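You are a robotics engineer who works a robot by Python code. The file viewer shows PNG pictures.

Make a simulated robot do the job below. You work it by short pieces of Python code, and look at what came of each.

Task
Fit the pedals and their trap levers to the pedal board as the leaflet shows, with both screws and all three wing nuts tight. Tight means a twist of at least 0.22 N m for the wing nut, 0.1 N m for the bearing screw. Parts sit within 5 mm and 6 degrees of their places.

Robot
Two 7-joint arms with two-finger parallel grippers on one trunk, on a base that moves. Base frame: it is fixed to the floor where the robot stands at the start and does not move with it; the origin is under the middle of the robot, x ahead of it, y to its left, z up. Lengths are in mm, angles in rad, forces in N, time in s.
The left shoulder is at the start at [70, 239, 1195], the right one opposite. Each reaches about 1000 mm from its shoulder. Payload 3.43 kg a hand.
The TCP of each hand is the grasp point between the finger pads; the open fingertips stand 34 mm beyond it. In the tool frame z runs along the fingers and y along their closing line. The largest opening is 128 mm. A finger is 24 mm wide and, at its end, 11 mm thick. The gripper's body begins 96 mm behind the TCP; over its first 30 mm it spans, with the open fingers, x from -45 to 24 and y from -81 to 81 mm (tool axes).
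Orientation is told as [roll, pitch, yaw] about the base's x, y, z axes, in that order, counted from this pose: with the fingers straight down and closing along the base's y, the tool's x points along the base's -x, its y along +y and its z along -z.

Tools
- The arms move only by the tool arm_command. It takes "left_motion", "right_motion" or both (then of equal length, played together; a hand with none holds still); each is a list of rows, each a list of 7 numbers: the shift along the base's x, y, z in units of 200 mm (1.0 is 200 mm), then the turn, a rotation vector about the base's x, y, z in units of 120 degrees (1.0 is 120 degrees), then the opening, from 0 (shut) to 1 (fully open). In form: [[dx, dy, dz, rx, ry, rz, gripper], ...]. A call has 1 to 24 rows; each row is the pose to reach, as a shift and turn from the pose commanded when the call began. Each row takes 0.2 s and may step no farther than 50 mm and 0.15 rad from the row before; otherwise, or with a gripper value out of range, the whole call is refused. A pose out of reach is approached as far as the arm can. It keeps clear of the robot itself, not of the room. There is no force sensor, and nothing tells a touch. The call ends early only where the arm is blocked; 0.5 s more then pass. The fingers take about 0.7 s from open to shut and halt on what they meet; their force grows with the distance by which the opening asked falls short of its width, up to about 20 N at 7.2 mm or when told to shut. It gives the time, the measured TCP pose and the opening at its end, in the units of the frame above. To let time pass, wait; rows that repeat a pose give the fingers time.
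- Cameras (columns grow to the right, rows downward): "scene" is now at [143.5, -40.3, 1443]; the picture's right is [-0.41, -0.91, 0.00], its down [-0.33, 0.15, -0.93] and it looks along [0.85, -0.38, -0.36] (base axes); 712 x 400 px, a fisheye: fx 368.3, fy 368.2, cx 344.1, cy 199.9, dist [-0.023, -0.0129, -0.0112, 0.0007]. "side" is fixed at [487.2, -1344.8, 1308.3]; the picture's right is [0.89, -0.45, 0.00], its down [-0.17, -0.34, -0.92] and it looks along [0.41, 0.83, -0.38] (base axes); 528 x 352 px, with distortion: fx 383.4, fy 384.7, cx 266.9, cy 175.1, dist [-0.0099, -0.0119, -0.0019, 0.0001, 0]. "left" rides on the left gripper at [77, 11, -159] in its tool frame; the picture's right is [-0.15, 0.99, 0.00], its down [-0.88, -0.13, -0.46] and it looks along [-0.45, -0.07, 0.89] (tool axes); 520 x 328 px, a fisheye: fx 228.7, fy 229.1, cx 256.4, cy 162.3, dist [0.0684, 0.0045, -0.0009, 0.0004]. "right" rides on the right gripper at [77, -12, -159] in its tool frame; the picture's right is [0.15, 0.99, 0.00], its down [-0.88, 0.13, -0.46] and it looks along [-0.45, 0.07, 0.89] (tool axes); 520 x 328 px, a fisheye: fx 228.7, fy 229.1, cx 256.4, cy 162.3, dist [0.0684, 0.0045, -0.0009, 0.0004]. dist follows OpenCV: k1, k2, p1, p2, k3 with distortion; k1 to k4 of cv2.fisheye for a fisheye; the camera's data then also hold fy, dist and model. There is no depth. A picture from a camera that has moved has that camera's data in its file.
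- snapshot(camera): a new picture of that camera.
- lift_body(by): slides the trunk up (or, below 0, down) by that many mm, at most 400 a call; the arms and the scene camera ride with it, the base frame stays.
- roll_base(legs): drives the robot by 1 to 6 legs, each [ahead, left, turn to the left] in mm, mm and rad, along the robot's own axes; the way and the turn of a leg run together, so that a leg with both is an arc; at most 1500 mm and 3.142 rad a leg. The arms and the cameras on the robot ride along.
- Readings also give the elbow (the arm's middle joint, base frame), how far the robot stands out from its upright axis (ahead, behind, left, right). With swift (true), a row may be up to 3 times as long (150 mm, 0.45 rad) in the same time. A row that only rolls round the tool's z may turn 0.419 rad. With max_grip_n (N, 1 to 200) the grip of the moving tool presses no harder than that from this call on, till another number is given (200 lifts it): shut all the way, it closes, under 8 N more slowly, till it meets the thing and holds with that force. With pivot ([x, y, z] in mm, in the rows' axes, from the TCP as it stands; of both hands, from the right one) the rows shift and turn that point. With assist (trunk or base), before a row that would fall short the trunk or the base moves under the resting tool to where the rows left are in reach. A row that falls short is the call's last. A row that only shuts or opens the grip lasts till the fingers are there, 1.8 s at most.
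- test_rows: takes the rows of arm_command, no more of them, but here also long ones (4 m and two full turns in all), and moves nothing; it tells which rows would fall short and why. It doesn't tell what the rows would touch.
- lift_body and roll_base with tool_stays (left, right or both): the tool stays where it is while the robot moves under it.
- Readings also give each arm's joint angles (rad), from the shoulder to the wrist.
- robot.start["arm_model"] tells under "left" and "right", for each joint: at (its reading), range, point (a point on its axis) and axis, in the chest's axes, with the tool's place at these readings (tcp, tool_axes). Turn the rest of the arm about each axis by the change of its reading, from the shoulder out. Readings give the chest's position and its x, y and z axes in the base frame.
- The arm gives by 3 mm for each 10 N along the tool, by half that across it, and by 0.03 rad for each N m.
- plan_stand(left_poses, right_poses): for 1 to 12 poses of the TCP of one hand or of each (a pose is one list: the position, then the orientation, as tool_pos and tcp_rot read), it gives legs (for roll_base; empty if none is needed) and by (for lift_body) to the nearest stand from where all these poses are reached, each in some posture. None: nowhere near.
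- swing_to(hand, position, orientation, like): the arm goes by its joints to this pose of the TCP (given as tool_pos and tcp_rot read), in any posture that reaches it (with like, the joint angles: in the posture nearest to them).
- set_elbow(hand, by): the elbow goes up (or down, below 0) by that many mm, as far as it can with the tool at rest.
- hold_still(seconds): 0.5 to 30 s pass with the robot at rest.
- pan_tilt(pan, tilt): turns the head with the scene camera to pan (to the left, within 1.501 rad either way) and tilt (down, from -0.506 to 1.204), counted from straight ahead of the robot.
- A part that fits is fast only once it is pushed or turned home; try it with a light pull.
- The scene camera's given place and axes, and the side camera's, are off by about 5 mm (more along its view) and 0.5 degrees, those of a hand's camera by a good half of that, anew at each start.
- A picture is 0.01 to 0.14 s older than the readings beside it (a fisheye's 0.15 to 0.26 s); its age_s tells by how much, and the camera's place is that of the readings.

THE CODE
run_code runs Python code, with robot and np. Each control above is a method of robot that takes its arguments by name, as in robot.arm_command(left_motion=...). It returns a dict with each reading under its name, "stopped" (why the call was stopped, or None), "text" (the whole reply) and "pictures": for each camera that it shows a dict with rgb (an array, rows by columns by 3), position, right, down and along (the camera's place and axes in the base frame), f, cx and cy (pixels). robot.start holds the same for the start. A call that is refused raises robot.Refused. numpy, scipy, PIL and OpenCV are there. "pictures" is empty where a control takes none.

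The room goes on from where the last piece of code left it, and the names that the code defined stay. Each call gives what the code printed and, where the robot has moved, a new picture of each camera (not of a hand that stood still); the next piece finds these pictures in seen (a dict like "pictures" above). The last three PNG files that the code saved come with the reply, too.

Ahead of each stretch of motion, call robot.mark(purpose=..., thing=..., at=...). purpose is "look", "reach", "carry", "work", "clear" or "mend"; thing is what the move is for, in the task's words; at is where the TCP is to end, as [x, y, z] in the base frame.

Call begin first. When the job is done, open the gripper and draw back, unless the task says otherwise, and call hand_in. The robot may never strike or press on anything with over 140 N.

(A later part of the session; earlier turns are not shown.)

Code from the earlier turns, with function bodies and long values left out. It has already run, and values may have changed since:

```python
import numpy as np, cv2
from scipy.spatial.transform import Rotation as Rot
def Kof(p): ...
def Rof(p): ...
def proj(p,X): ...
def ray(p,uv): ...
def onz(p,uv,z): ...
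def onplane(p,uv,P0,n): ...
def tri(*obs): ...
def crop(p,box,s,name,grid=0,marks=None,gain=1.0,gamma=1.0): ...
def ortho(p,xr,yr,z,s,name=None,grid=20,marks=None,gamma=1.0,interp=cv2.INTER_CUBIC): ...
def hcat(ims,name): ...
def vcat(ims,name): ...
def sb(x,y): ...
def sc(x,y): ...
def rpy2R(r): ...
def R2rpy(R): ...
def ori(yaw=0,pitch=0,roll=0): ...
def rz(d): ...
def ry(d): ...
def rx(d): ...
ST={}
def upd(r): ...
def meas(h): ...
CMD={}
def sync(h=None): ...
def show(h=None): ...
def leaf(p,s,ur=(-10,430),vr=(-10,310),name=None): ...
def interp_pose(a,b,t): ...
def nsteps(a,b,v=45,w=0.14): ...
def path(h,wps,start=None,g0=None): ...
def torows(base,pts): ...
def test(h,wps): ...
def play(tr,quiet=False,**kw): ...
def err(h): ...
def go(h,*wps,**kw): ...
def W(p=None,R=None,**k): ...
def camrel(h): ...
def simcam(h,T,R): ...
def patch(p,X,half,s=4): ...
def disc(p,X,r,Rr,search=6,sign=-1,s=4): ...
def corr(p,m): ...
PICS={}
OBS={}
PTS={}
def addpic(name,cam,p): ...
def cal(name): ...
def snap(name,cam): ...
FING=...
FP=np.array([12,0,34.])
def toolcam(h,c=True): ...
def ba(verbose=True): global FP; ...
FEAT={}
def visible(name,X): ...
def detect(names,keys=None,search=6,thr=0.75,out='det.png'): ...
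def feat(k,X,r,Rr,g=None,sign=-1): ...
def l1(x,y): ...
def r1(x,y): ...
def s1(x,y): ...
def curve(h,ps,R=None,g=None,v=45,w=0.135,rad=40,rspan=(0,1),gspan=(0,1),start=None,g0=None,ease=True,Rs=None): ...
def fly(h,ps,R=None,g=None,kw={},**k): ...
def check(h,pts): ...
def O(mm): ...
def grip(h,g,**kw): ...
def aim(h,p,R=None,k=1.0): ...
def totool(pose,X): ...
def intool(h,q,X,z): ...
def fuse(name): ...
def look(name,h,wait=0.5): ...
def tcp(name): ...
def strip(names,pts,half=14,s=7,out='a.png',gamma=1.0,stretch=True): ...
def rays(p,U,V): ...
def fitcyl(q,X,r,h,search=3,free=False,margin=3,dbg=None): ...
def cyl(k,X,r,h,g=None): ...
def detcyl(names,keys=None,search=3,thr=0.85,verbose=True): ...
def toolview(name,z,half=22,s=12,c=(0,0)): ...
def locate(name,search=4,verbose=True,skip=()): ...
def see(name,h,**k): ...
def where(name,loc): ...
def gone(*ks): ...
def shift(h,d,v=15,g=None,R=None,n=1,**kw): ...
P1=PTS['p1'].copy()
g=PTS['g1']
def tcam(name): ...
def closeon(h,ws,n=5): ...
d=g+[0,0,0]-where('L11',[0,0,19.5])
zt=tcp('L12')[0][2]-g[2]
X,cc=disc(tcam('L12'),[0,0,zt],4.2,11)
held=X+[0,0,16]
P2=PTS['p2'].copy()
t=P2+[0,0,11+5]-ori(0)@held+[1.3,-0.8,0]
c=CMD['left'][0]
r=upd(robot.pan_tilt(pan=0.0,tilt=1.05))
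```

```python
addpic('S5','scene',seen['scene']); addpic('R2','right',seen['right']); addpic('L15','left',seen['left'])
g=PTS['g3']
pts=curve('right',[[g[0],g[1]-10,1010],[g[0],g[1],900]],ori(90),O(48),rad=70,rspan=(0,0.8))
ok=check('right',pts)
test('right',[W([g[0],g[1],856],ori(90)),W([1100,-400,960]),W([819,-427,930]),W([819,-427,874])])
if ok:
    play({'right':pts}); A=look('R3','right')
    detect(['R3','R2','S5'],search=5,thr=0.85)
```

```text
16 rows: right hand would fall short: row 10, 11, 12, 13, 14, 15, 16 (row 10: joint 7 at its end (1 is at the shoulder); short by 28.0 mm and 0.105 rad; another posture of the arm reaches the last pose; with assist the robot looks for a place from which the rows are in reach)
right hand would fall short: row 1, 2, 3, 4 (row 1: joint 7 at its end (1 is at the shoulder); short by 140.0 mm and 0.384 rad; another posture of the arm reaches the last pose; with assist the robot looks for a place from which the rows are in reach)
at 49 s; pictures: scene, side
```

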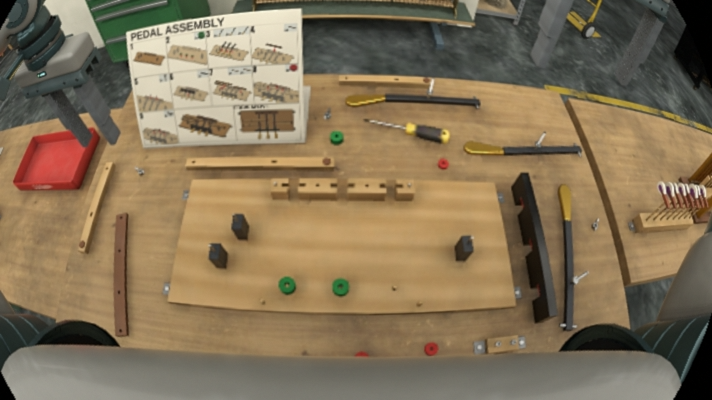

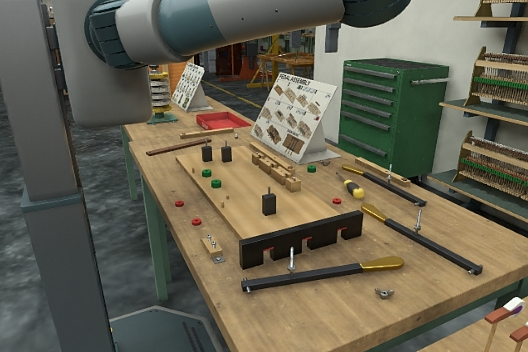

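```python
def yawrot(h,yaw_from,yaw_to,R):
    """rotation vector from the commanded pose to R, going the way from yaw_from to yaw_to"""
    rv=Rot.from_matrix(R@CMD[h][1].T).as_rotvec(); n=np.linalg.norm(rv)
    if n<1e-6: return rv
    alt=rv*(n-2*np.pi)/n; want=np.radians(yaw_to-yaw_from)
    return rv if abs(rv[2]-want)<=abs(alt[2]-want) else alt
pts=curve('right',[[g[0]-15,g[1]-20,1010],[g[0],g[1],905]],ori(-180),O(48),rad=70,rspan=(0,0.85),Rs=yawrot('right',0,-180,ori(-180)))
ok=check('right',pts)
if ok:
    play({'right':pts}); A=look('R3','right')
    detect(['R3','R2','S5'],search=5,thr=0.85)
    test('right',[W([g[0],g[1],856]),W([1100,-400,960]),W([819,-427,930]),W([819,-427,874])])
```

```text
27 rows: every row is in reach
right pos [1164.3 -321.   906.8] rpy [   0.2    0.3 -180. ] w 47.9 q [1.5, 0.16, -1.87, 1.35, -1.58, 1.25, 1.2] elb [1013.7 -607.2 1250.4]
   meas-cmd [-3.  -1.6  1.8] deg [-0.23, -0.34, -0.02]
right hand would fall short: row 3 (row 3: joint 4 at its end (1 is at the shoulder); short by 19.0 mm and 0.0 rad; another posture of the arm reaches the last pose; with assist the robot looks for a place from which the rows are in reach)
at 58 s; pictures: scene, right, side, det.png
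```

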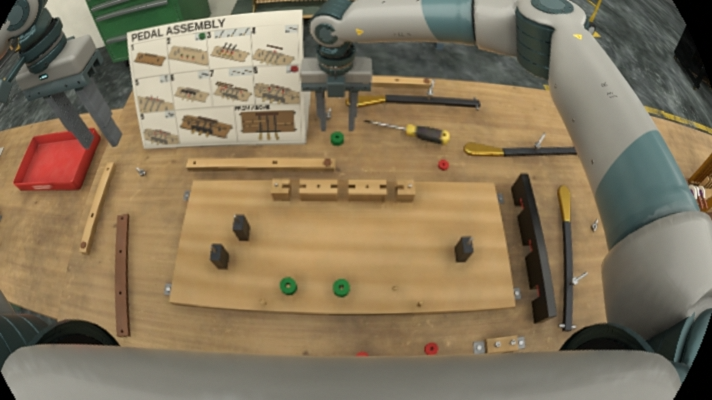

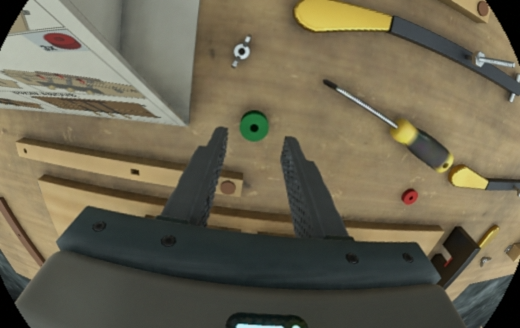

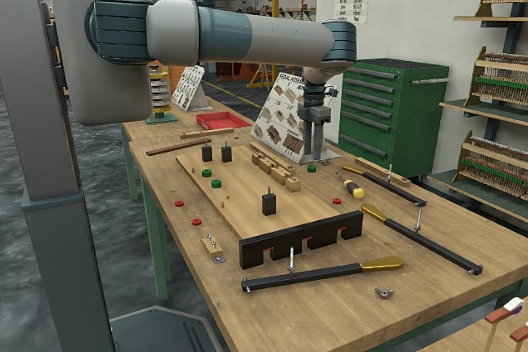

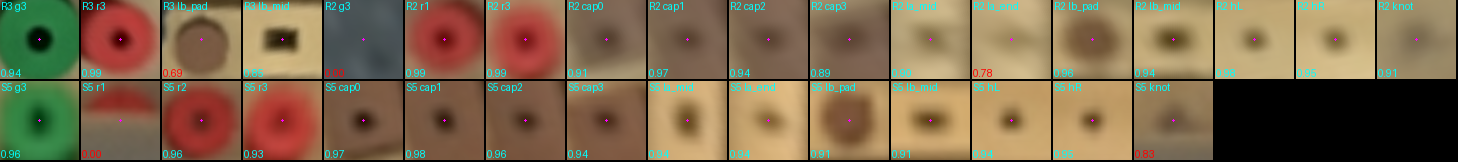

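```python
gone('lb_pad')
for k in [k for k in OBS if k[1]=='lb_pad']: OBS.pop(k)
FEAT['lb_mid']=(4.5,9.5,-1); FEAT['la_mid']=(4.5,9.5,-1)
detect(['R3','L15'],search=4,thr=0.85,out=None)
m=proj(toolcam('right'),[[sx*FP[0],sy*(24+FP[1]),FP[2]] for sy in(-1,1) for sx in(1,-1)]); print(m)
crop(cal('R3'),(200,105,320,175),10,'a.png',grid=10,marks=m,gamma=0.7)
import time; t0=time.time(); C=ba(); print(time.time()-t0)
for k in C: print(k,PTS[k],C[k])
g=PTS['g3']; print(totool(tcp('R3'),g))
hcat([ortho(cal('R3'),(1160,1330),(-600,-260),835,3.5,None,grid=20),crop(cal('R3'),(220,25,265,75),10,None)],'b.png')
```

```text
[[228.  127.6]
 [225.5 151.9]
 [285.6 135.8]
 [280.4 159.4]]
left [-1.1  1.   1.8] [-0.16, 0.38, 0.02] +- [0.3 0.4 1. ] [0.08, 0.06, 0.06]
right [ 0.8 -3.   5.1] [-0.11, 0.16, -0.17] +- [0.3 0.5 1. ] [0.09, 0.07, 0.07]
scene [ 4.3 -1.  -0.3] [-0.16, -0.06, -0.17] +- [1.1 1.3 1.2] [0.1, 0.09, 0.07]
side [-1.7 -0.2 -2.8] [0.09, -0.04, 0.17] +- [3.  3.2 2.4] [0.17, 0.15, 0.12]
finger [11.6  1.1 33.5] cost 41.3 n 606
{'L0': 0.13, 'L1': 0.1, 'R0': 0.08, 'R1': 0.1, 'S0': 0.08, 'S1': 0.11, 'S2': 0.16, 'D0': 0.09, 'L4': 0.07, 'L5': 0.04, 'L6': 0.07, 'L7': 0.07, 'L8': 0.08, 'L9': 0.06, 'L10': 0.1, 'L11': 0.08, 'L12': 0.01, 'L13': 0.13, 'L14': 0.09, 'S5': 0.08, 'R2': 0.11, 'L15': 0.07, 'R3': 0.08, 'left': 0.19, 'right': 0.31}
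3.0313560962677
g1 [699.6   0.8 835.9] [0.5 0.4 1. ]
g2 [758.6 -90.9 835.9] [0.6 0.5 1. ]
g3 [1167.5 -319.3  835.9] [0.6 0.5 1. ]
r1 [ 695.7 -368.6  828. ] [0.4 0.4 1. ]
r2 [ 708.1 -491.7  828.1] [0.5 0.5 1. ]
r3 [1101.7 -555.7  828.1] [0.6 0.6 1. ]
cap0 [704.9 105.6 830. ] [0.5 0.5 1. ]
cap1 [785.  125.2 830. ] [0.6 0.5 1. ]
cap2 [877.2 148.  830. ] [0.6 0.5 1. ]
cap3 [957.1 167.6 830. ] [0.7 0.6 1. ]
la_mid [959.2 260.2 837.5] [0.7 0.7 1.1]
la_end [1089.2  259.6  837.5] [0.9 0.8 1.1]
lb_mid [1095.8 -185.8  837.5] [0.6 0.5 1.1]
hL [1015.7 -285.5  869.6] [0.6 0.5 1.1]
hR [1015.6 -381.   869.6] [0.6 0.5 1.1]
knot [ 702.6 -269.7  819.6] [0.5 0.4 1.1]
g2old [ 717.9 -139.9  835.9] [0.5 0.4 1. ]
p1 [ 820.8 -237.4  838. ] [0.6 0.6 1. ]
p2 [ 820.3 -332.3  837.9] [0.5 0.4 1. ]
p3 [ 819.7 -427.5  838. ] [0.5 0.4 1. ]
dL [ 790.  -193.6  838. ] [0.5 0.4 1. ]
dR [ 788.5 -470.1  837.9] [0.5 0.5 1. ]
[ 2.6 -1.8 69.4]
at 58 s; pictures: a.png, b.png
```

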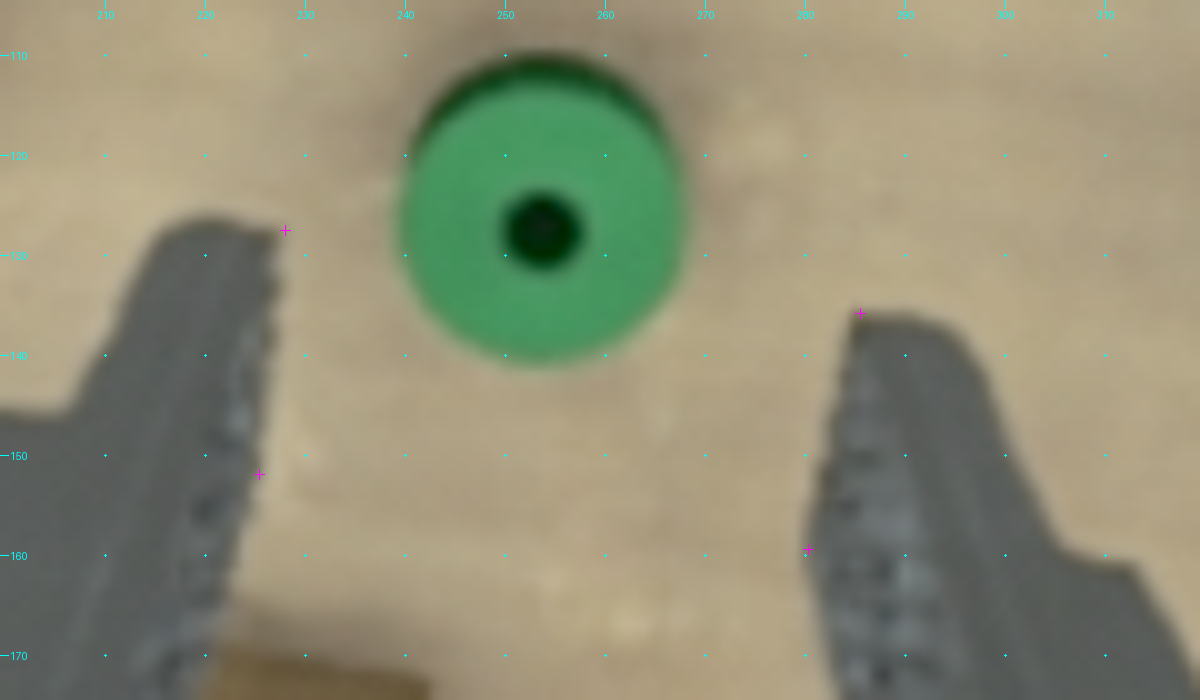

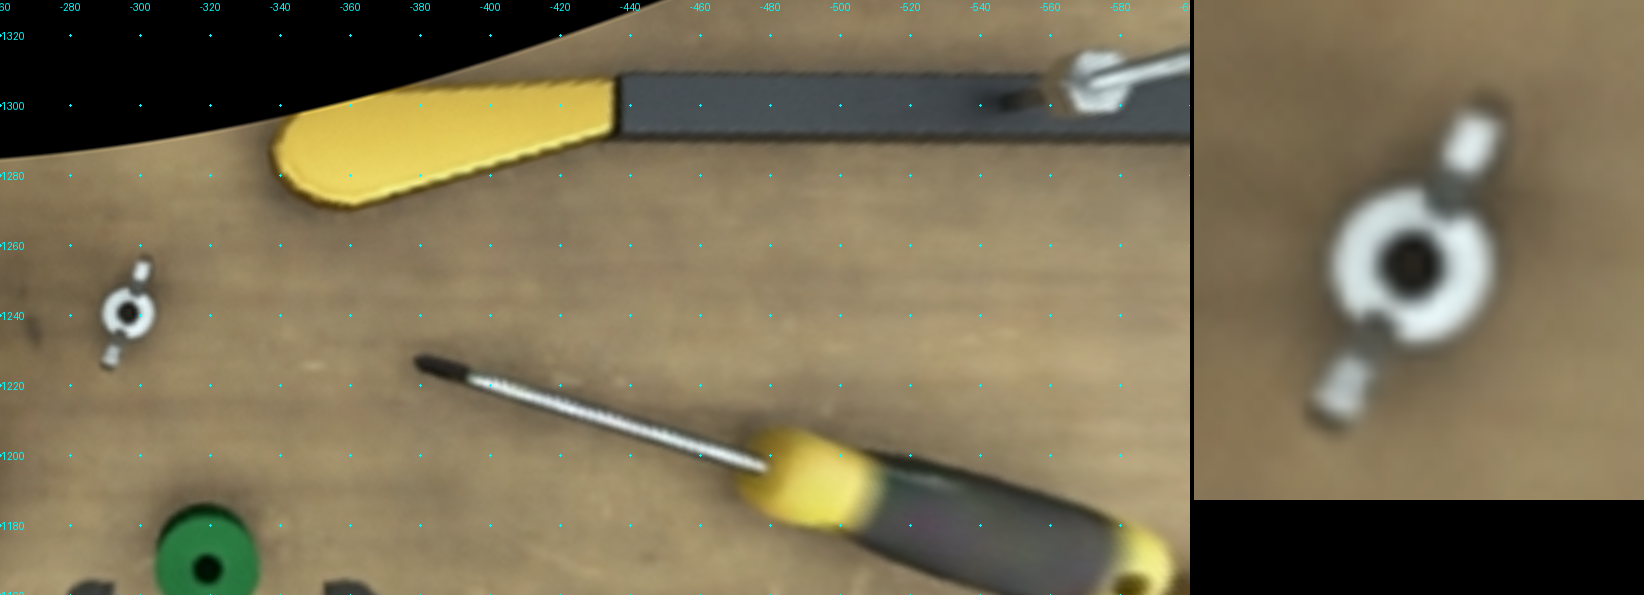

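```python
FING['right']+=[(1,-1,48,(227.3,127.6)),(1,1,48,(285.0,135.8)),(-1,1,48,(280.0,159.3))]
feat('wn2',[1240.5,-296.5,829],3,6.5)
detect(['R3'],keys=['wn2'],out=None); OBS.pop(('R3','wn2'),None); gone('wn2')
C=ba(False); g=PTS['g3']; TZ=820.0
d=g-where('R3',[0,0,19.5]); fly('right',[CMD['right'][0]+d*[1,1,0.3],CMD['right'][0]+d],g=O(42))
closeon('right',(36,32,28,28,28)); see('R4','right',skip=('g3',)); print(ST['right_grip_width'])
zt=tcp('R4')[0][2]-g[2]; X,cc=disc(tcam('R4'),[0,0,zt],4.2,11); print(X,cc); gone('g3')
assert 28.2<ST['right_grip_width']<30.5 and cc>0.85
held=X+[0,0,16]; P3=PTS['p3'].copy()
robot.mark(purpose='carry',thing='green felt',at=list(P3-ori(-180)@held))
c=CMD['right'][0]
fly('right',[[c[0],c[1],945],[965,-365,945]],rad=45)
see('R5','right')
crop(cal('R5'),(60,30,420,160),4.5,'a.png',grid=20)
ortho(cal('R5'),(980,1050),(-510,-160),869.6,4.8,'b.png',grid=10)
```

```text
right pos [1168.6 -320.9  856.5] rpy [  0.2  -0.1 179.9] w 42.3 q [1.43, 0.13, -1.89, 1.26, -1.61, 1.21, 1.17] elb [1009.6 -595.8 1219.7]
   meas-cmd [-1.7 -3.   1.3] deg [-0.23, 0.11, -0.09]
R4 marks {'r3': 0.1, 'lb_mid': 0.1}
   tcp [1167.6 -319.8  855.3] rpy [-0.06, 0.05, 179.93] cmd [1170.3 -317.9  855.2]
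29.1
[-0.  -0.3 19.3] 0.9362358450889587
right pos [ 962.5 -366.8  946. ] rpy [ -0.1   0.1 180. ] w 29.1 q [1.59, 0.35, -1.9, 2.13, -1.74, 1.29, 1.8] elb [ 999.5 -694.2 1281.5]
   meas-cmd [-2.5 -1.8  1. ] deg [0.06, -0.11, 0.02]
R5 marks {'r3': 0.2, 'cap0': 0.1, 'cap1': 0.1, 'hL': 0.1, 'hR': 0.2}
   tcp [ 962.7 -367.3  945.1] rpy [-0.05, -0.06, 179.91] cmd [ 965. -365.  945.]
at 64 s; pictures: scene, right, side, a.png, b.png
```

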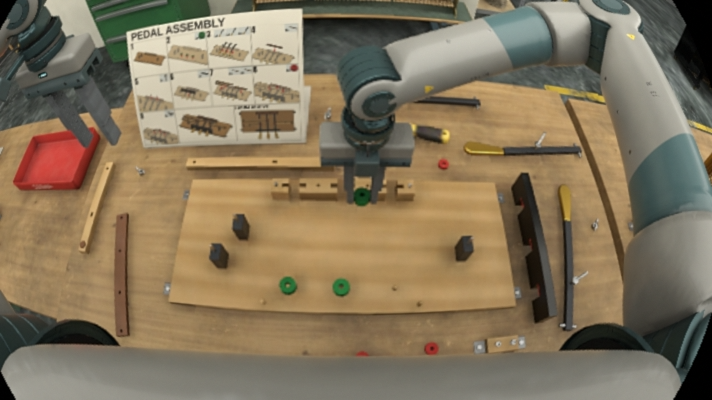

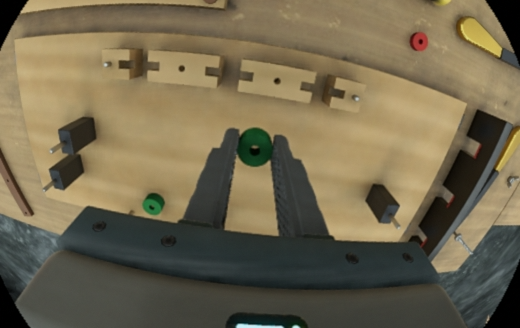

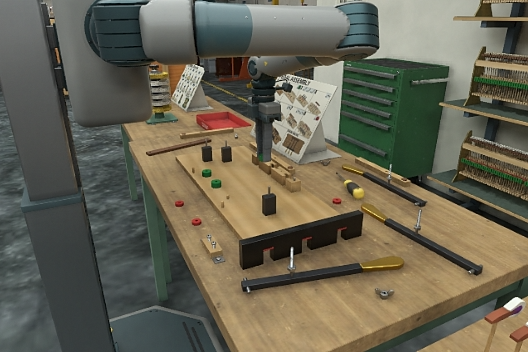

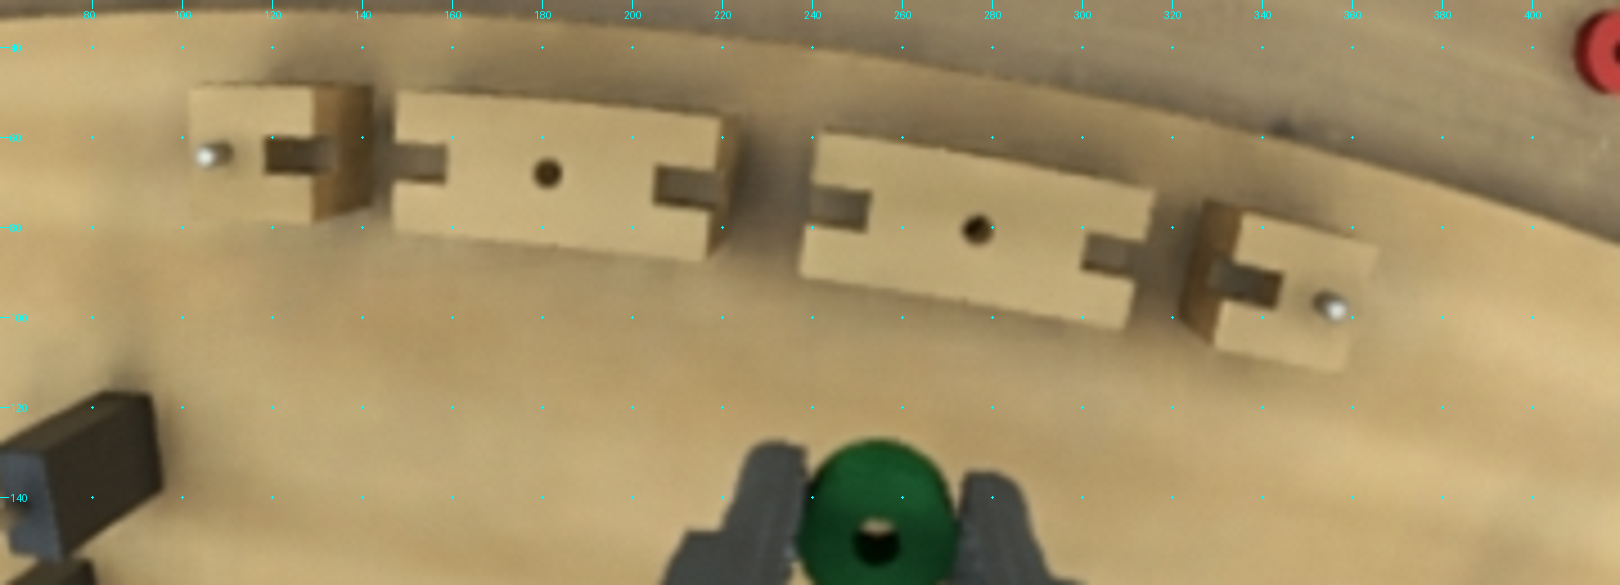

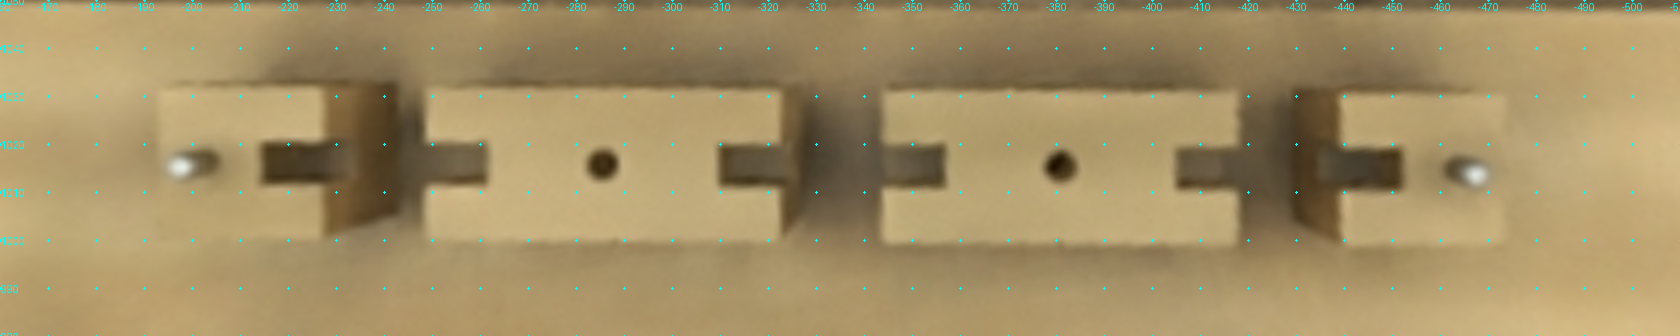

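```python
cyl('sL',[1016.3,-203.2,869.6],2.5,8,'blk'); cyl('sR',[1015,-463.3,869.6],2.5,8,'blk')
for k in('sL','sR'): print(k,fitcyl(cal('R5'),PTS[k],2.5,8,free=True,search=1))
cyl('gp1',[820.8,-237.4,838],15,16,'board'); cyl('gp2',[820.3,-332.3,838],15,16,'board')
detcyl(['R5','R2','S5','L15','L13','L14'],keys=['sL','sR','gp1','gp2'],thr=0.8)
for n in('L13','L14'): OBS.pop((n,'gp2'),None)
C=ba(False)
for k in ('sL','sR','gp1','gp2','p1','p2','p3','hL','hR'): print(k,PTS[k],C.get(k))
r=upd(robot.roll_base(legs=[[0,-65,0]])); print(r['stopped'],r['robot x, y, heading']); sync()
P3=PTS['p3'].copy(); t=P3+[0,0,11+6]-ori(-180)@held
pts=curve('right',[[t[0],t[1],930],t],ori(-180),rad=30)
if check('right',pts):
    play({'right':pts}); see('R6','right',skip=('p3',)); print(P3-where('R6',held))
    hcat([toolview('R4',zt),toolview('R6',zt)],'a.png')
```

```text
sL (array([1016.2, -204.3,  869.6]), np.float64(0.8561478478502405), np.float64(2.150719920012638), np.float64(9.503134034423695))
sR (array([1014.6, -462.7,  869.6]), np.float64(0.8959512586663834), np.float64(2.010457498425658), np.float64(9.710938646526992))
R5 sL [-0.3 -0.1] 0.85; sR [-0.5 -0.2] 0.86; gp1 [0.6 0.6] 0.90; gp2(no) [-7.7  0.4] 0.38
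R2 sL(no) [-1.1 -0.9] 0.23; sR(no) [-1.3 -0.4] 0.31; gp1 [0.7 0.3] 0.96; gp2 [0.2 0.8] 0.95
S5 sL(no) [-0.3 -0.2] 0.79; sR [-0.3  0.1] 0.93; gp1 [0.2 0.3] 0.93; gp2 [-0.7  0.5] 0.95
L15 sL(no) [-0.5  0.2] 0.48; sR [-0.7  0.5] 0.97; gp1 [0.6 0.2] 0.94; gp2 [0.  0.7] 0.94
L13 gp1 [0.5 0.4] 0.92; gp2(no) [1.1 0.4] 0.52
L14 gp1 [0.1 0.4] 0.92; gp2(no) [-0.8  0.9] 0.69
sL [1016.2 -203.4  869.6] [0.5 0.7 0.9]
sR [1014.8 -463.3  869.6] [0.5 0.6 0.9]
gp1 [ 821.3 -237.   837.8] [0.4 0.4 0.9]
gp2 [ 820.2 -331.7  837.8] [0.6 0.6 0.9]
p1 [ 820.9 -237.4  837.9] [0.6 0.6 0.9]
p2 [ 820.4 -332.3  837.8] [0.4 0.3 0.9]
p3 [ 819.9 -427.5  837.9] [0.4 0.4 0.9]
hL [1015.8 -285.6  869.6] [0.4 0.4 0.9]
hR [1015.7 -380.8  869.6] [0.4 0.4 0.9]
None [514.9, -397.0, 0.001]
6 rows: every row is in reach
right pos [ 820.  -428.8  891.8] rpy [ -0.1   0.1 180. ] w 29.1 q [1.41, 0.22, -2.01, 2.4, -2.04, 1.39, 2.26] elb [1003.5 -700.5 1202.3]
   meas-cmd [ 0.1 -1.   1.6] deg [0.06, -0.06, -0.03]
R6 marks {'gp1': 0.2, 'gp2': 0.1}
   tcp [ 820.7 -429.5  890.6] rpy [-0.07, 0.02, 179.91] cmd [ 819.9 -427.8  890.2]
[ -0.8   1.7 -17.4]
at 68 s; pictures: scene, right, left, side, a.png
```

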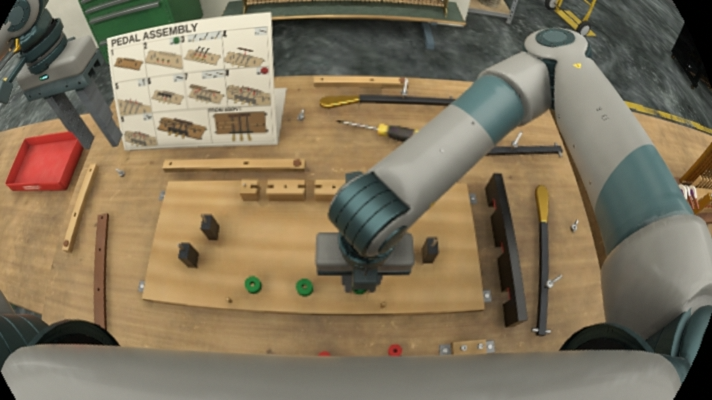

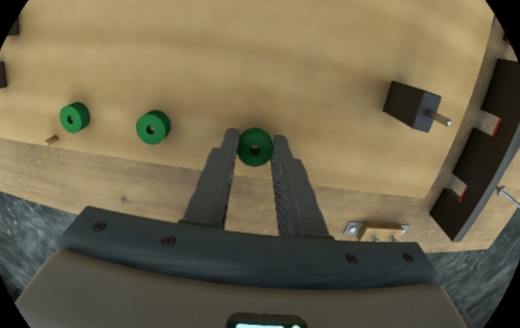

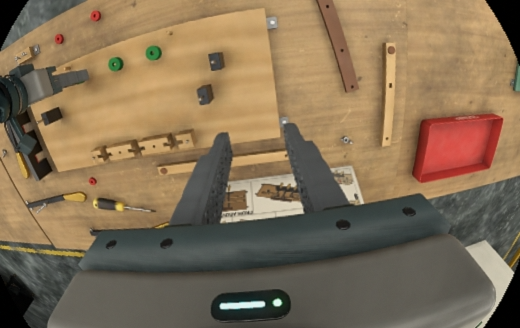

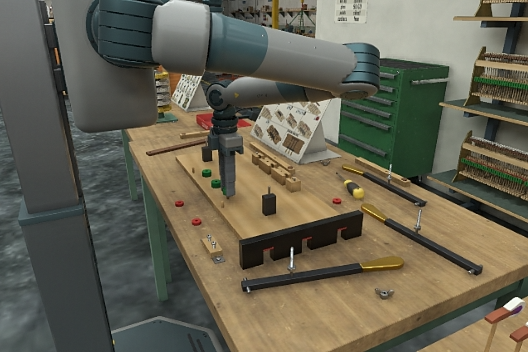

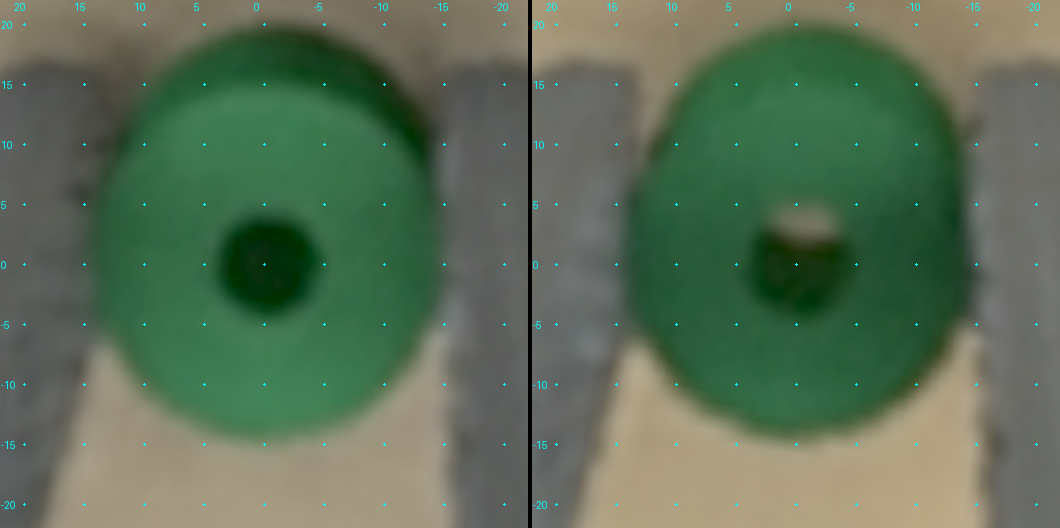

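```python
held=np.array([0.3,-0.3,35.3])
go('right',W(d=[-1.0,1.9,-4],n=2),W(d=[0,0,-14],v=4))
see('R7','right',skip=('p3',)); print(P3-where('R7',held))
hcat([toolview('R6',zt),toolview('R7',zt)],'a.png')
```

```text
right pos [ 819.2 -427.   873.4] rpy [  -0.1    0.1 -180. ] w 29.1 q [1.37, 0.21, -2.03, 2.37, -2.08, 1.38, 2.26] elb [1000.6 -696.5 1189.7]
   meas-cmd [ 0.3 -1.1  1.2] deg [0.06, -0.11, 0.03]
R7 marks {'gp1': 0.2, 'gp2': 0.1}
   tcp [ 819.5 -427.2  873.1] rpy [-0.08, 0.05, 179.98] cmd [ 818.9 -425.9  872.2]
[ 0.1 -0.6  0.1]
at 70 s; pictures: scene, right, side, a.png
```

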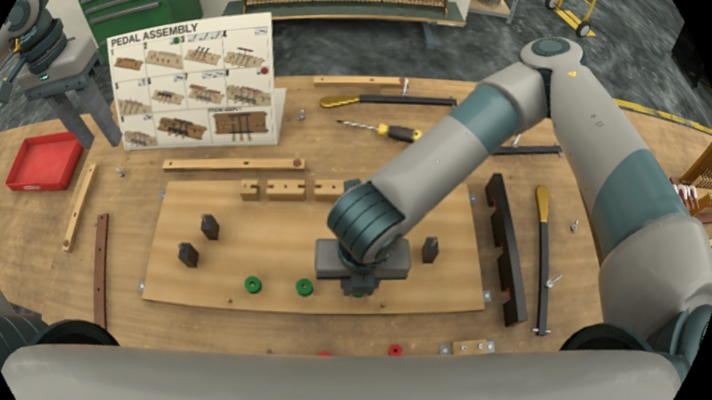

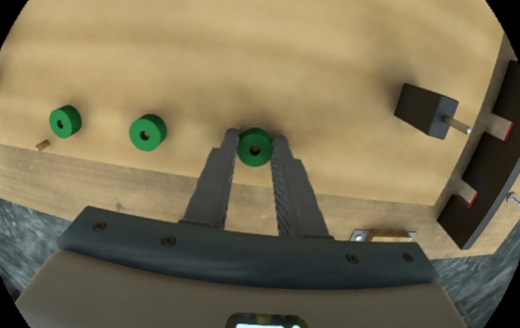

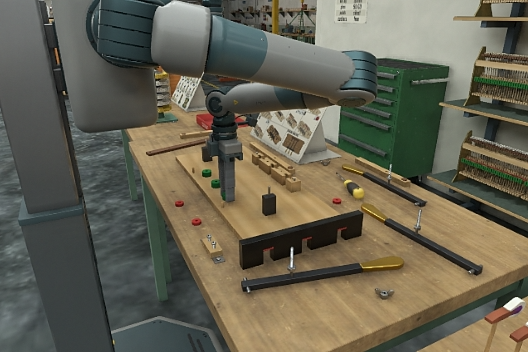

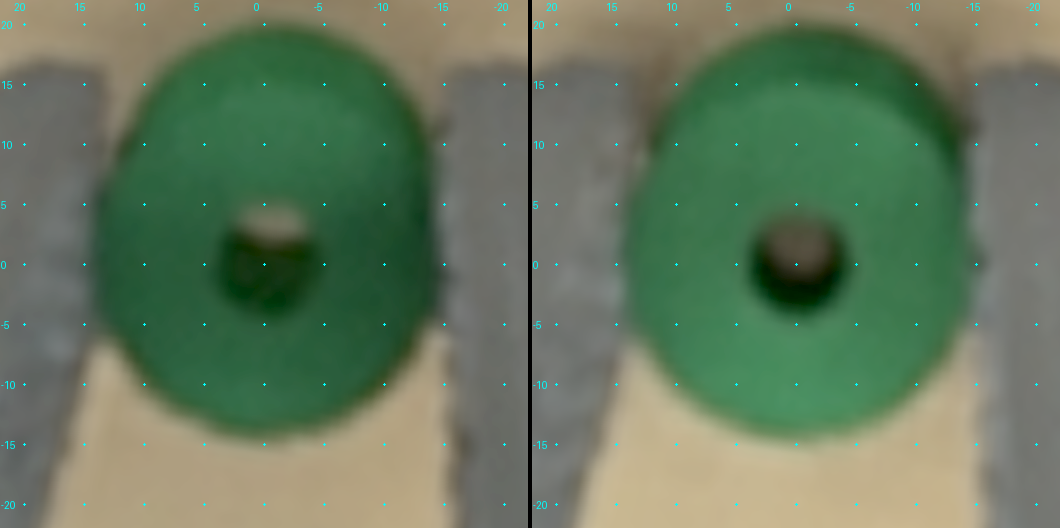

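```python
gone('p3'); addpic('S6','scene',seen['scene']); locate('S6')
vcat([ortho(cal(n),(1110,1330),(-980,-320),834,2.4,None,grid=20) for n in('S5','R2','D0')],'a.png')
hcat([ortho(cal(n),(690,1130),(-950,-680),834,2,None,grid=20) for n in('S6','R1','D0')],'b.png')
crop(cal('D0'),(230,160,500,310),6,'c.png',grid=20)
```

```text
S6 marks {'r2': 0.2, 'cap1': 0.2, 'cap2': 0.2, 'cap3': 0.1, 'la_mid': 0.0, 'la_end': 0.2, 'lb_mid': 0.1, 'hL': 0.2, 'hR': 0.3, 'knot': 0.3, 'dL': 0.4, 'dR': 0.3, 'gp1': 0.1, 'gp2': 0.2}
at 70 s; pictures: a.png, b.png, c.png
```

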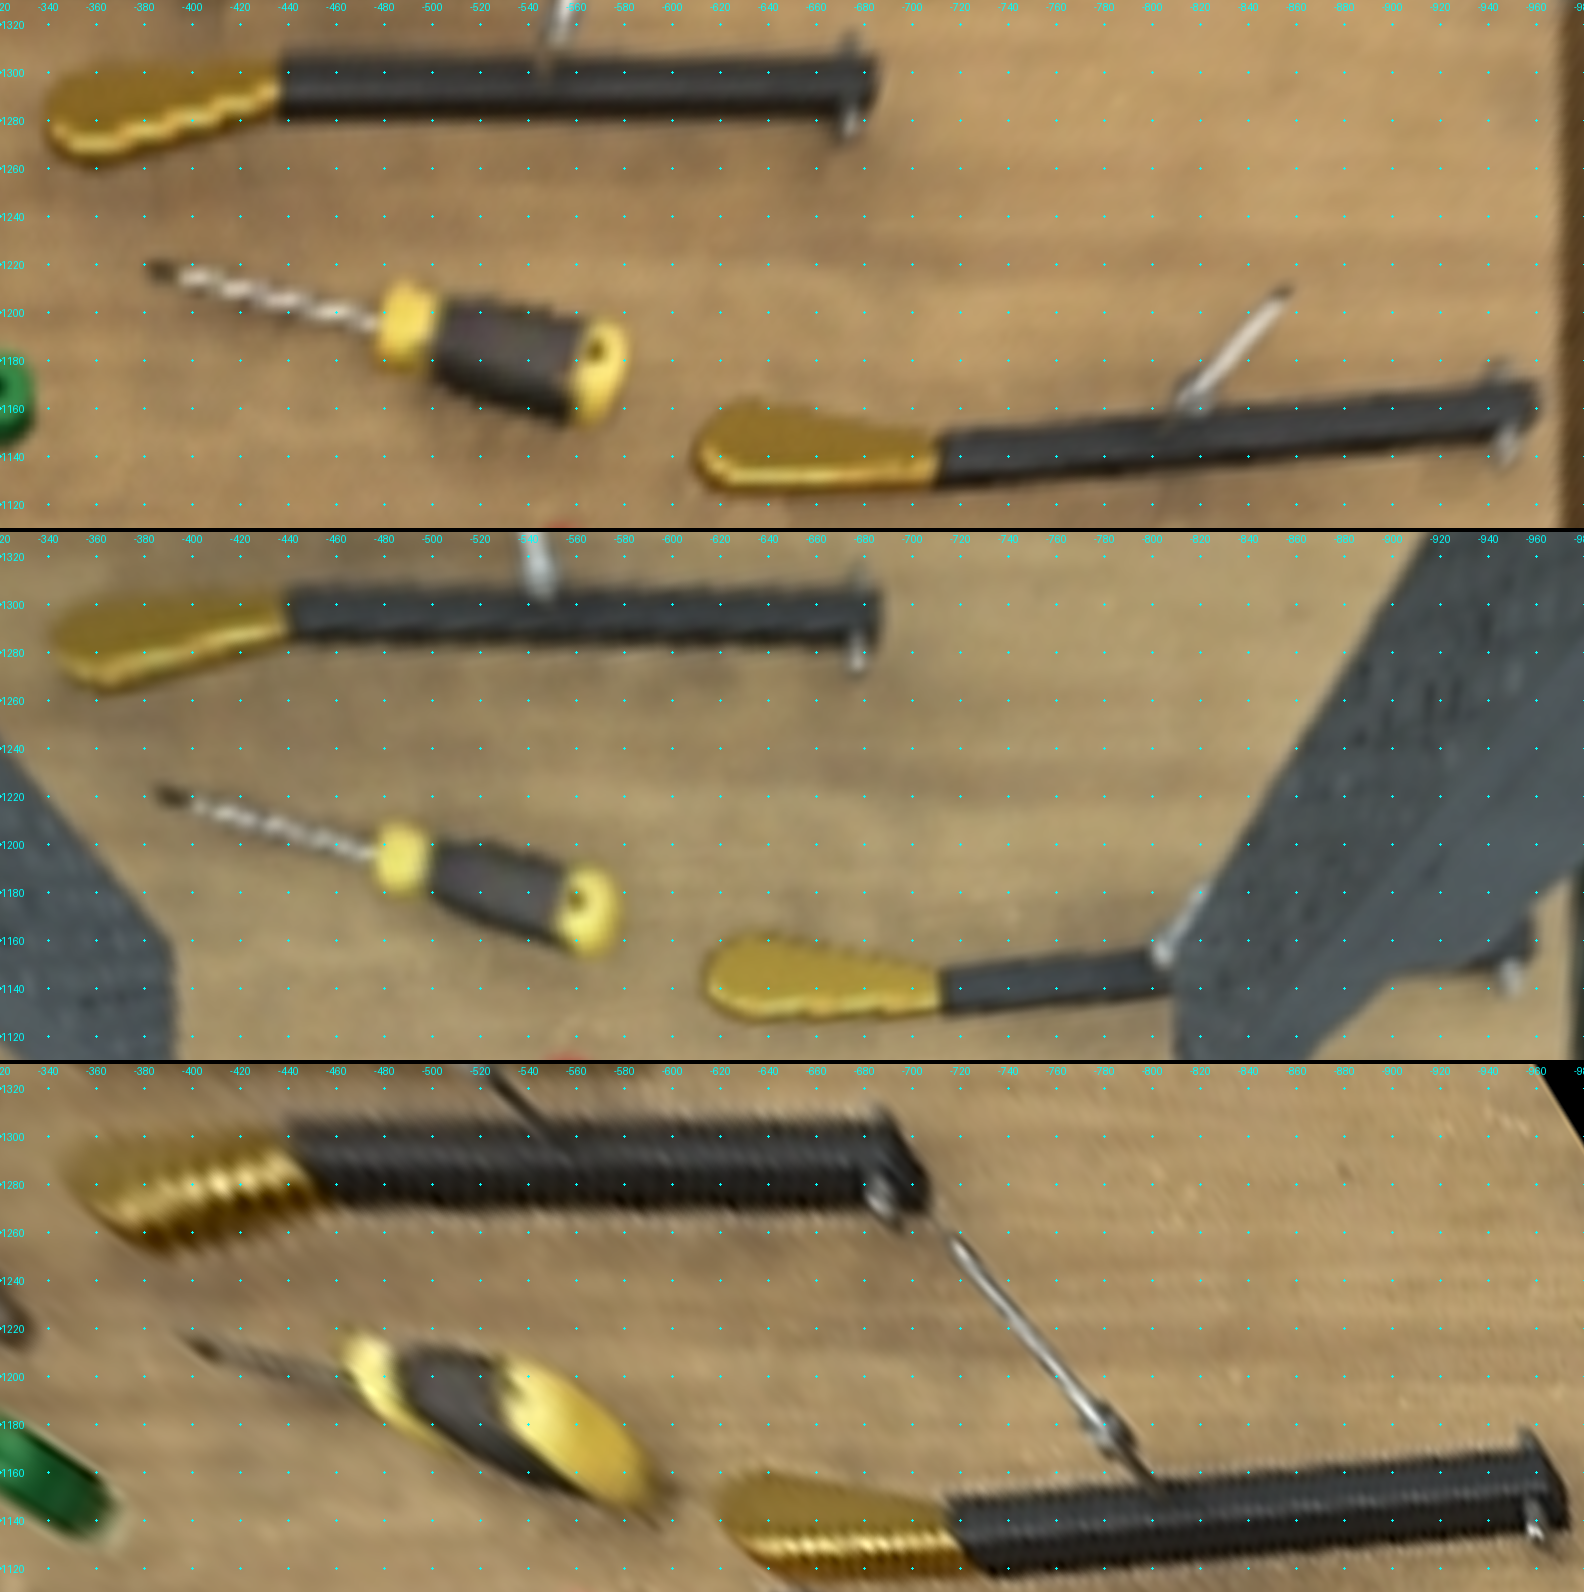

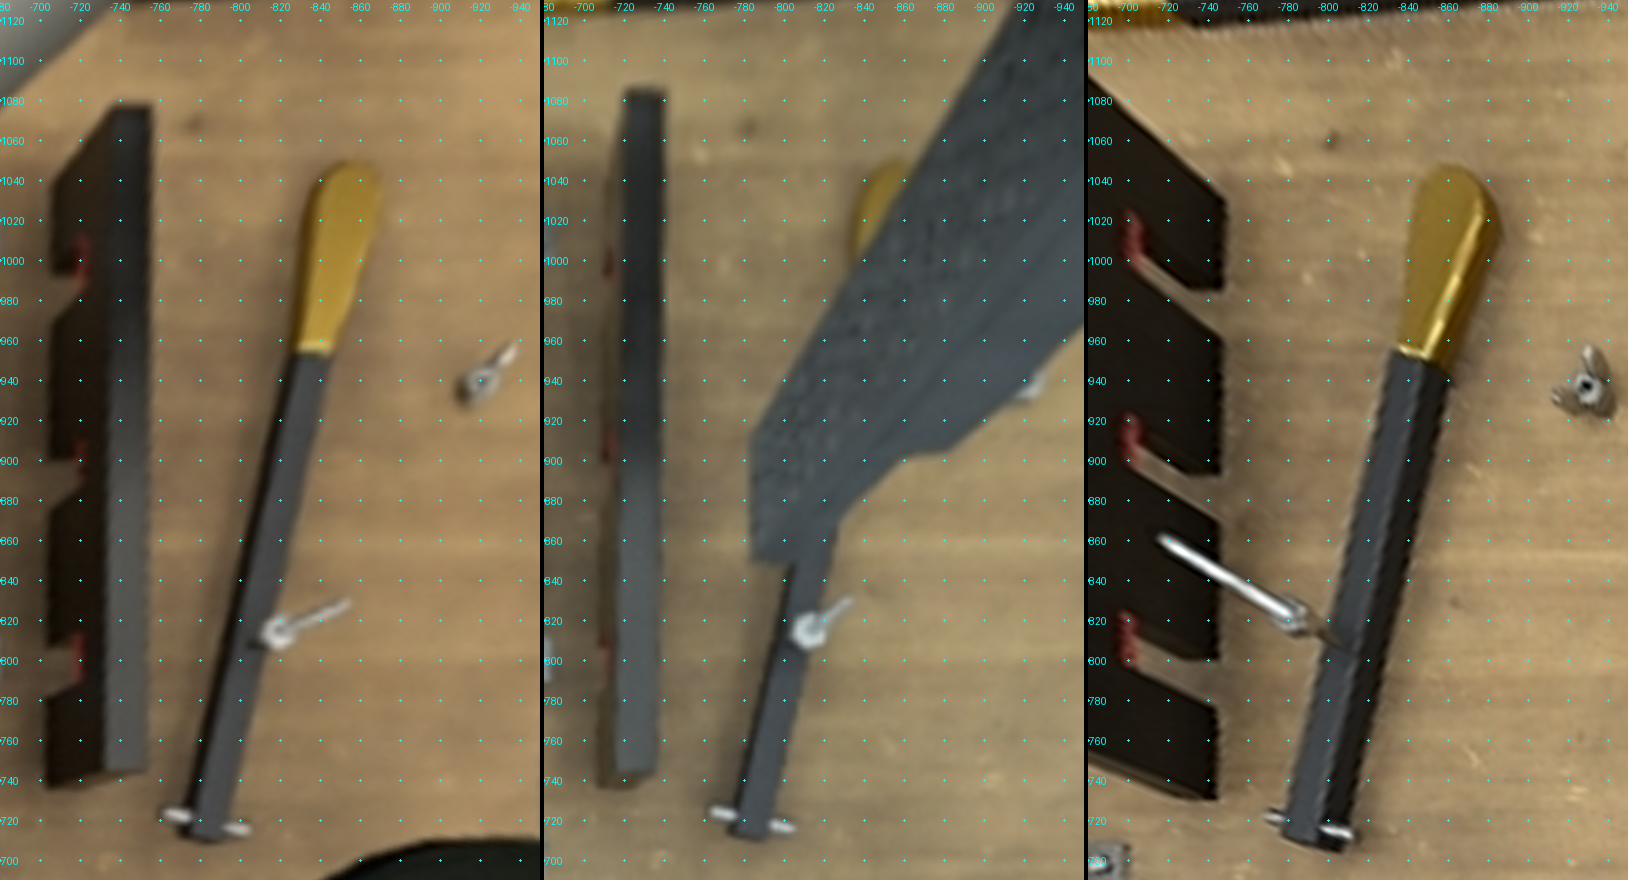

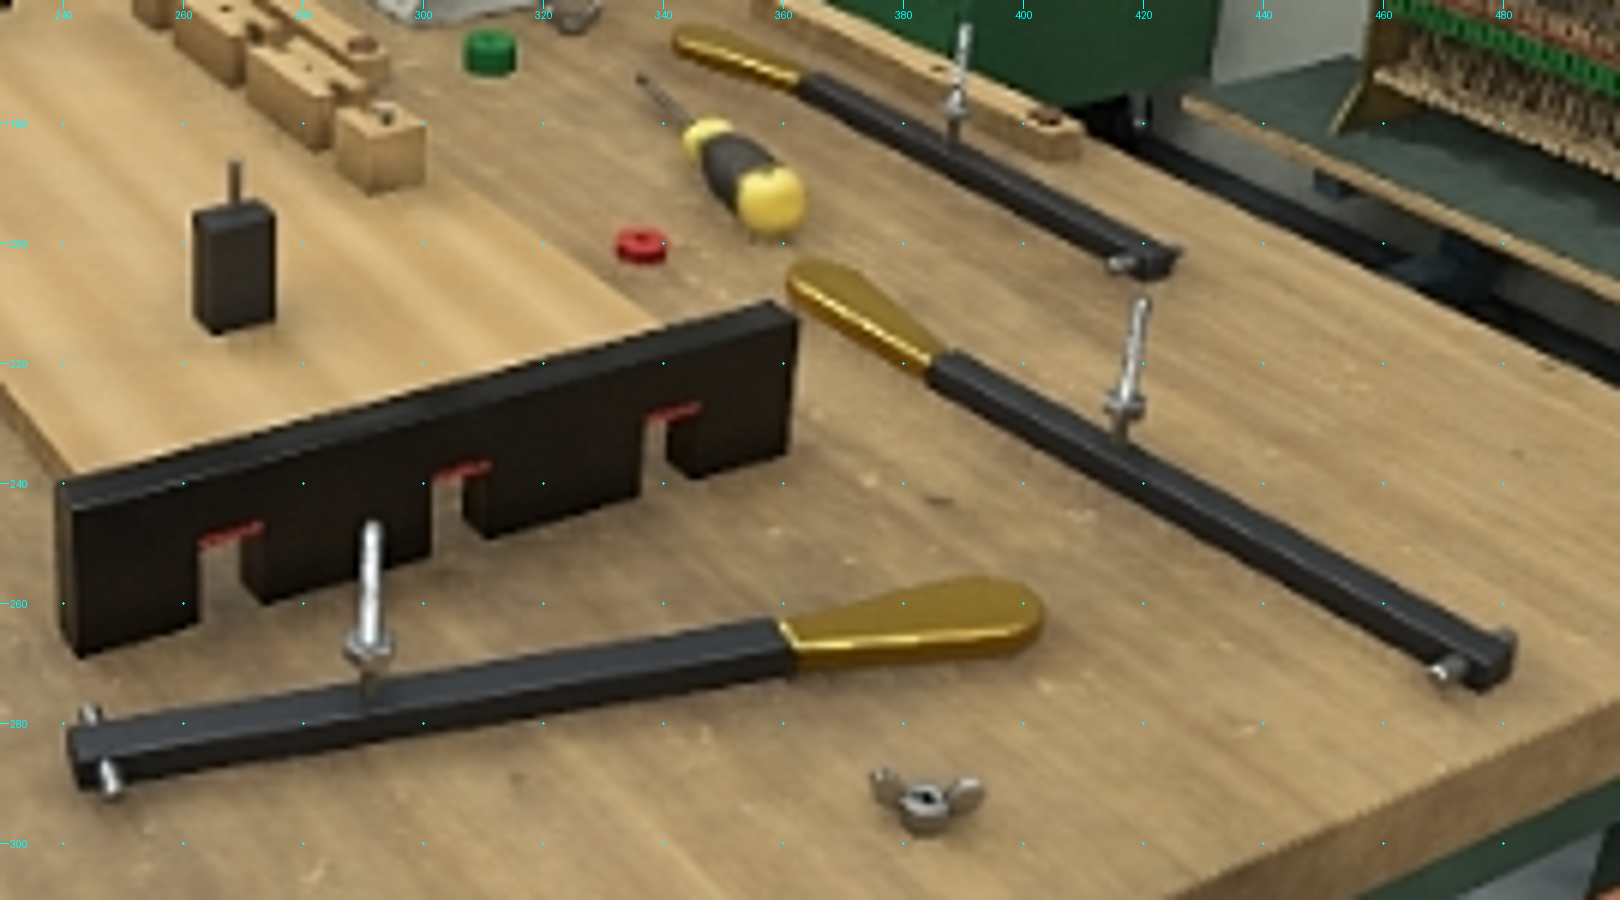

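```python
robot.mark(purpose='clear',thing='green felt',at=list(CMD['right'][0]+[0,0,50]))
grip('right',O(48),quiet=True); c=CMD['right'][0]
def hd(a): return np.array([np.cos(np.radians(a)),np.sin(np.radians(a)),0])
axB=np.array([1160,-950,827.]); hB=95.0
gB=axB+172*hd(hB); gB[2]=855; lk=axB+105*hd(hB); lk[2]=955
robot.mark(purpose='reach',thing='left pedal',at=list(gB))
pts=curve('right',[[c[0],c[1],985],[lk[0],lk[1],985],lk],ori(hB-360),O(50),rad=50,rspan=(0.1,0.95),Rs=yawrot('right',-180,hB-360,ori(hB)))
if check('right',pts):
    play({'right':pts}); see('R8','right')
    ortho(cal('R8'),(1110,1190),(-980,-680),834,5.5,'a.png',grid=10,gamma=0.7)
```

```text
17 rows: every row is in reach
right pos [1150.5 -844.7  956.8] rpy [-0.3  0.2 95. ] w 49.2 q [1.56, 0.99, -1.82, 1.52, -1.57, 1.3, 2.02] elb [ 848.8 -981.2 1280.5]
   meas-cmd [-0.3  0.7  1.8] deg [-0.15, -0.3, -0.0]
R8 no landmarks
at 76 s; pictures: scene, right, side, a.png
```

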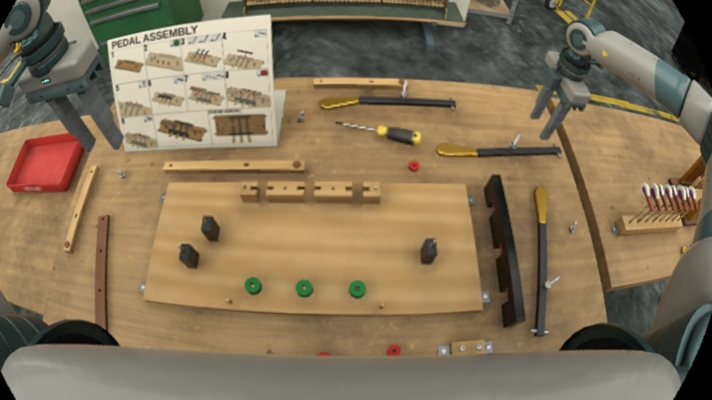

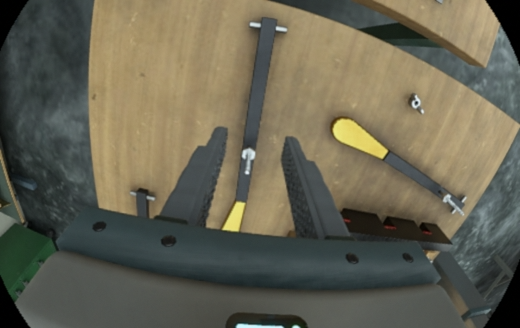

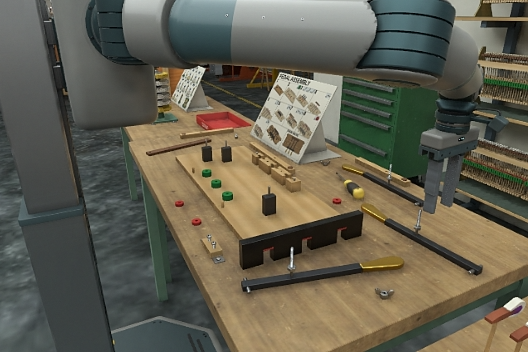

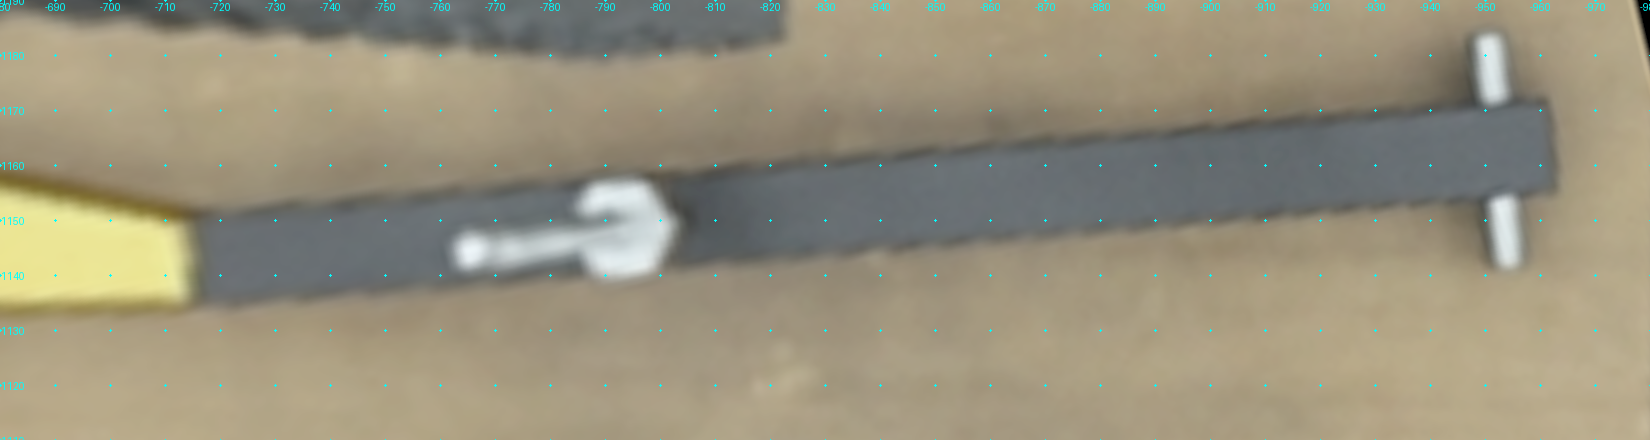

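```python
axB=np.array([1163.2,-953.1,827.]); hB=94.87
gB=axB+172*hd(hB); gB[2]=854.5
off=CMD['right'][0]-tcp('R8')[0]; print(off); t=gB+off*[1,1,0]
fly('right',[[t[0],t[1],925],t],ori(hB),O(40),rad=30)
p,R=CMD['right']; play({'right':[(p,R,O(28)),(p,R,O(20)),(p,R,O(14))]},max_grip_n=200,quiet=True); grip('right',0)
look('R9','right'); print(ST['right_grip_width'],tcp('R9')[0])
def barview(name,z,xr=(-100,125),hw=30,s=6):
    im=ortho(tcam(name),xr,(-hw,hw),z,s,None,grid=10,gamma=0.65); return im.rotate(-90,expand=True)
zb=tcp('R9')[0][2]-834; print(zb)
ortho(tcam('R9'),(-100,125),(-30,30),zb,6,'a.png',grid=10,gamma=0.65)
```

```text
[ 0.1 -0.4 -1.4]
right pos [1149.  -782.1  854.5] rpy [-0.1 -0.2 95. ] w 40.0 q [1.4, 0.87, -1.86, 1.49, -1.66, 1.14, 2.14] elb [ 882.2 -945.7 1236.4]
   meas-cmd [0.3 0.  0. ] deg [0.18, -0.04, 0.13]
right pos [1148.1 -783.   855.5] rpy [-0.1 -0.1 95. ] w 17.8 q [1.4, 0.87, -1.86, 1.49, -1.66, 1.14, 2.14] elb [ 881.8 -946.6 1234.5]
   meas-cmd [-0.6 -0.9  1. ] deg [0.07, -0.11, 0.13]
17.8 [1148.3 -783.3  855.5]
21.54648203864167
at 80 s; pictures: scene, right, side, a.png
```

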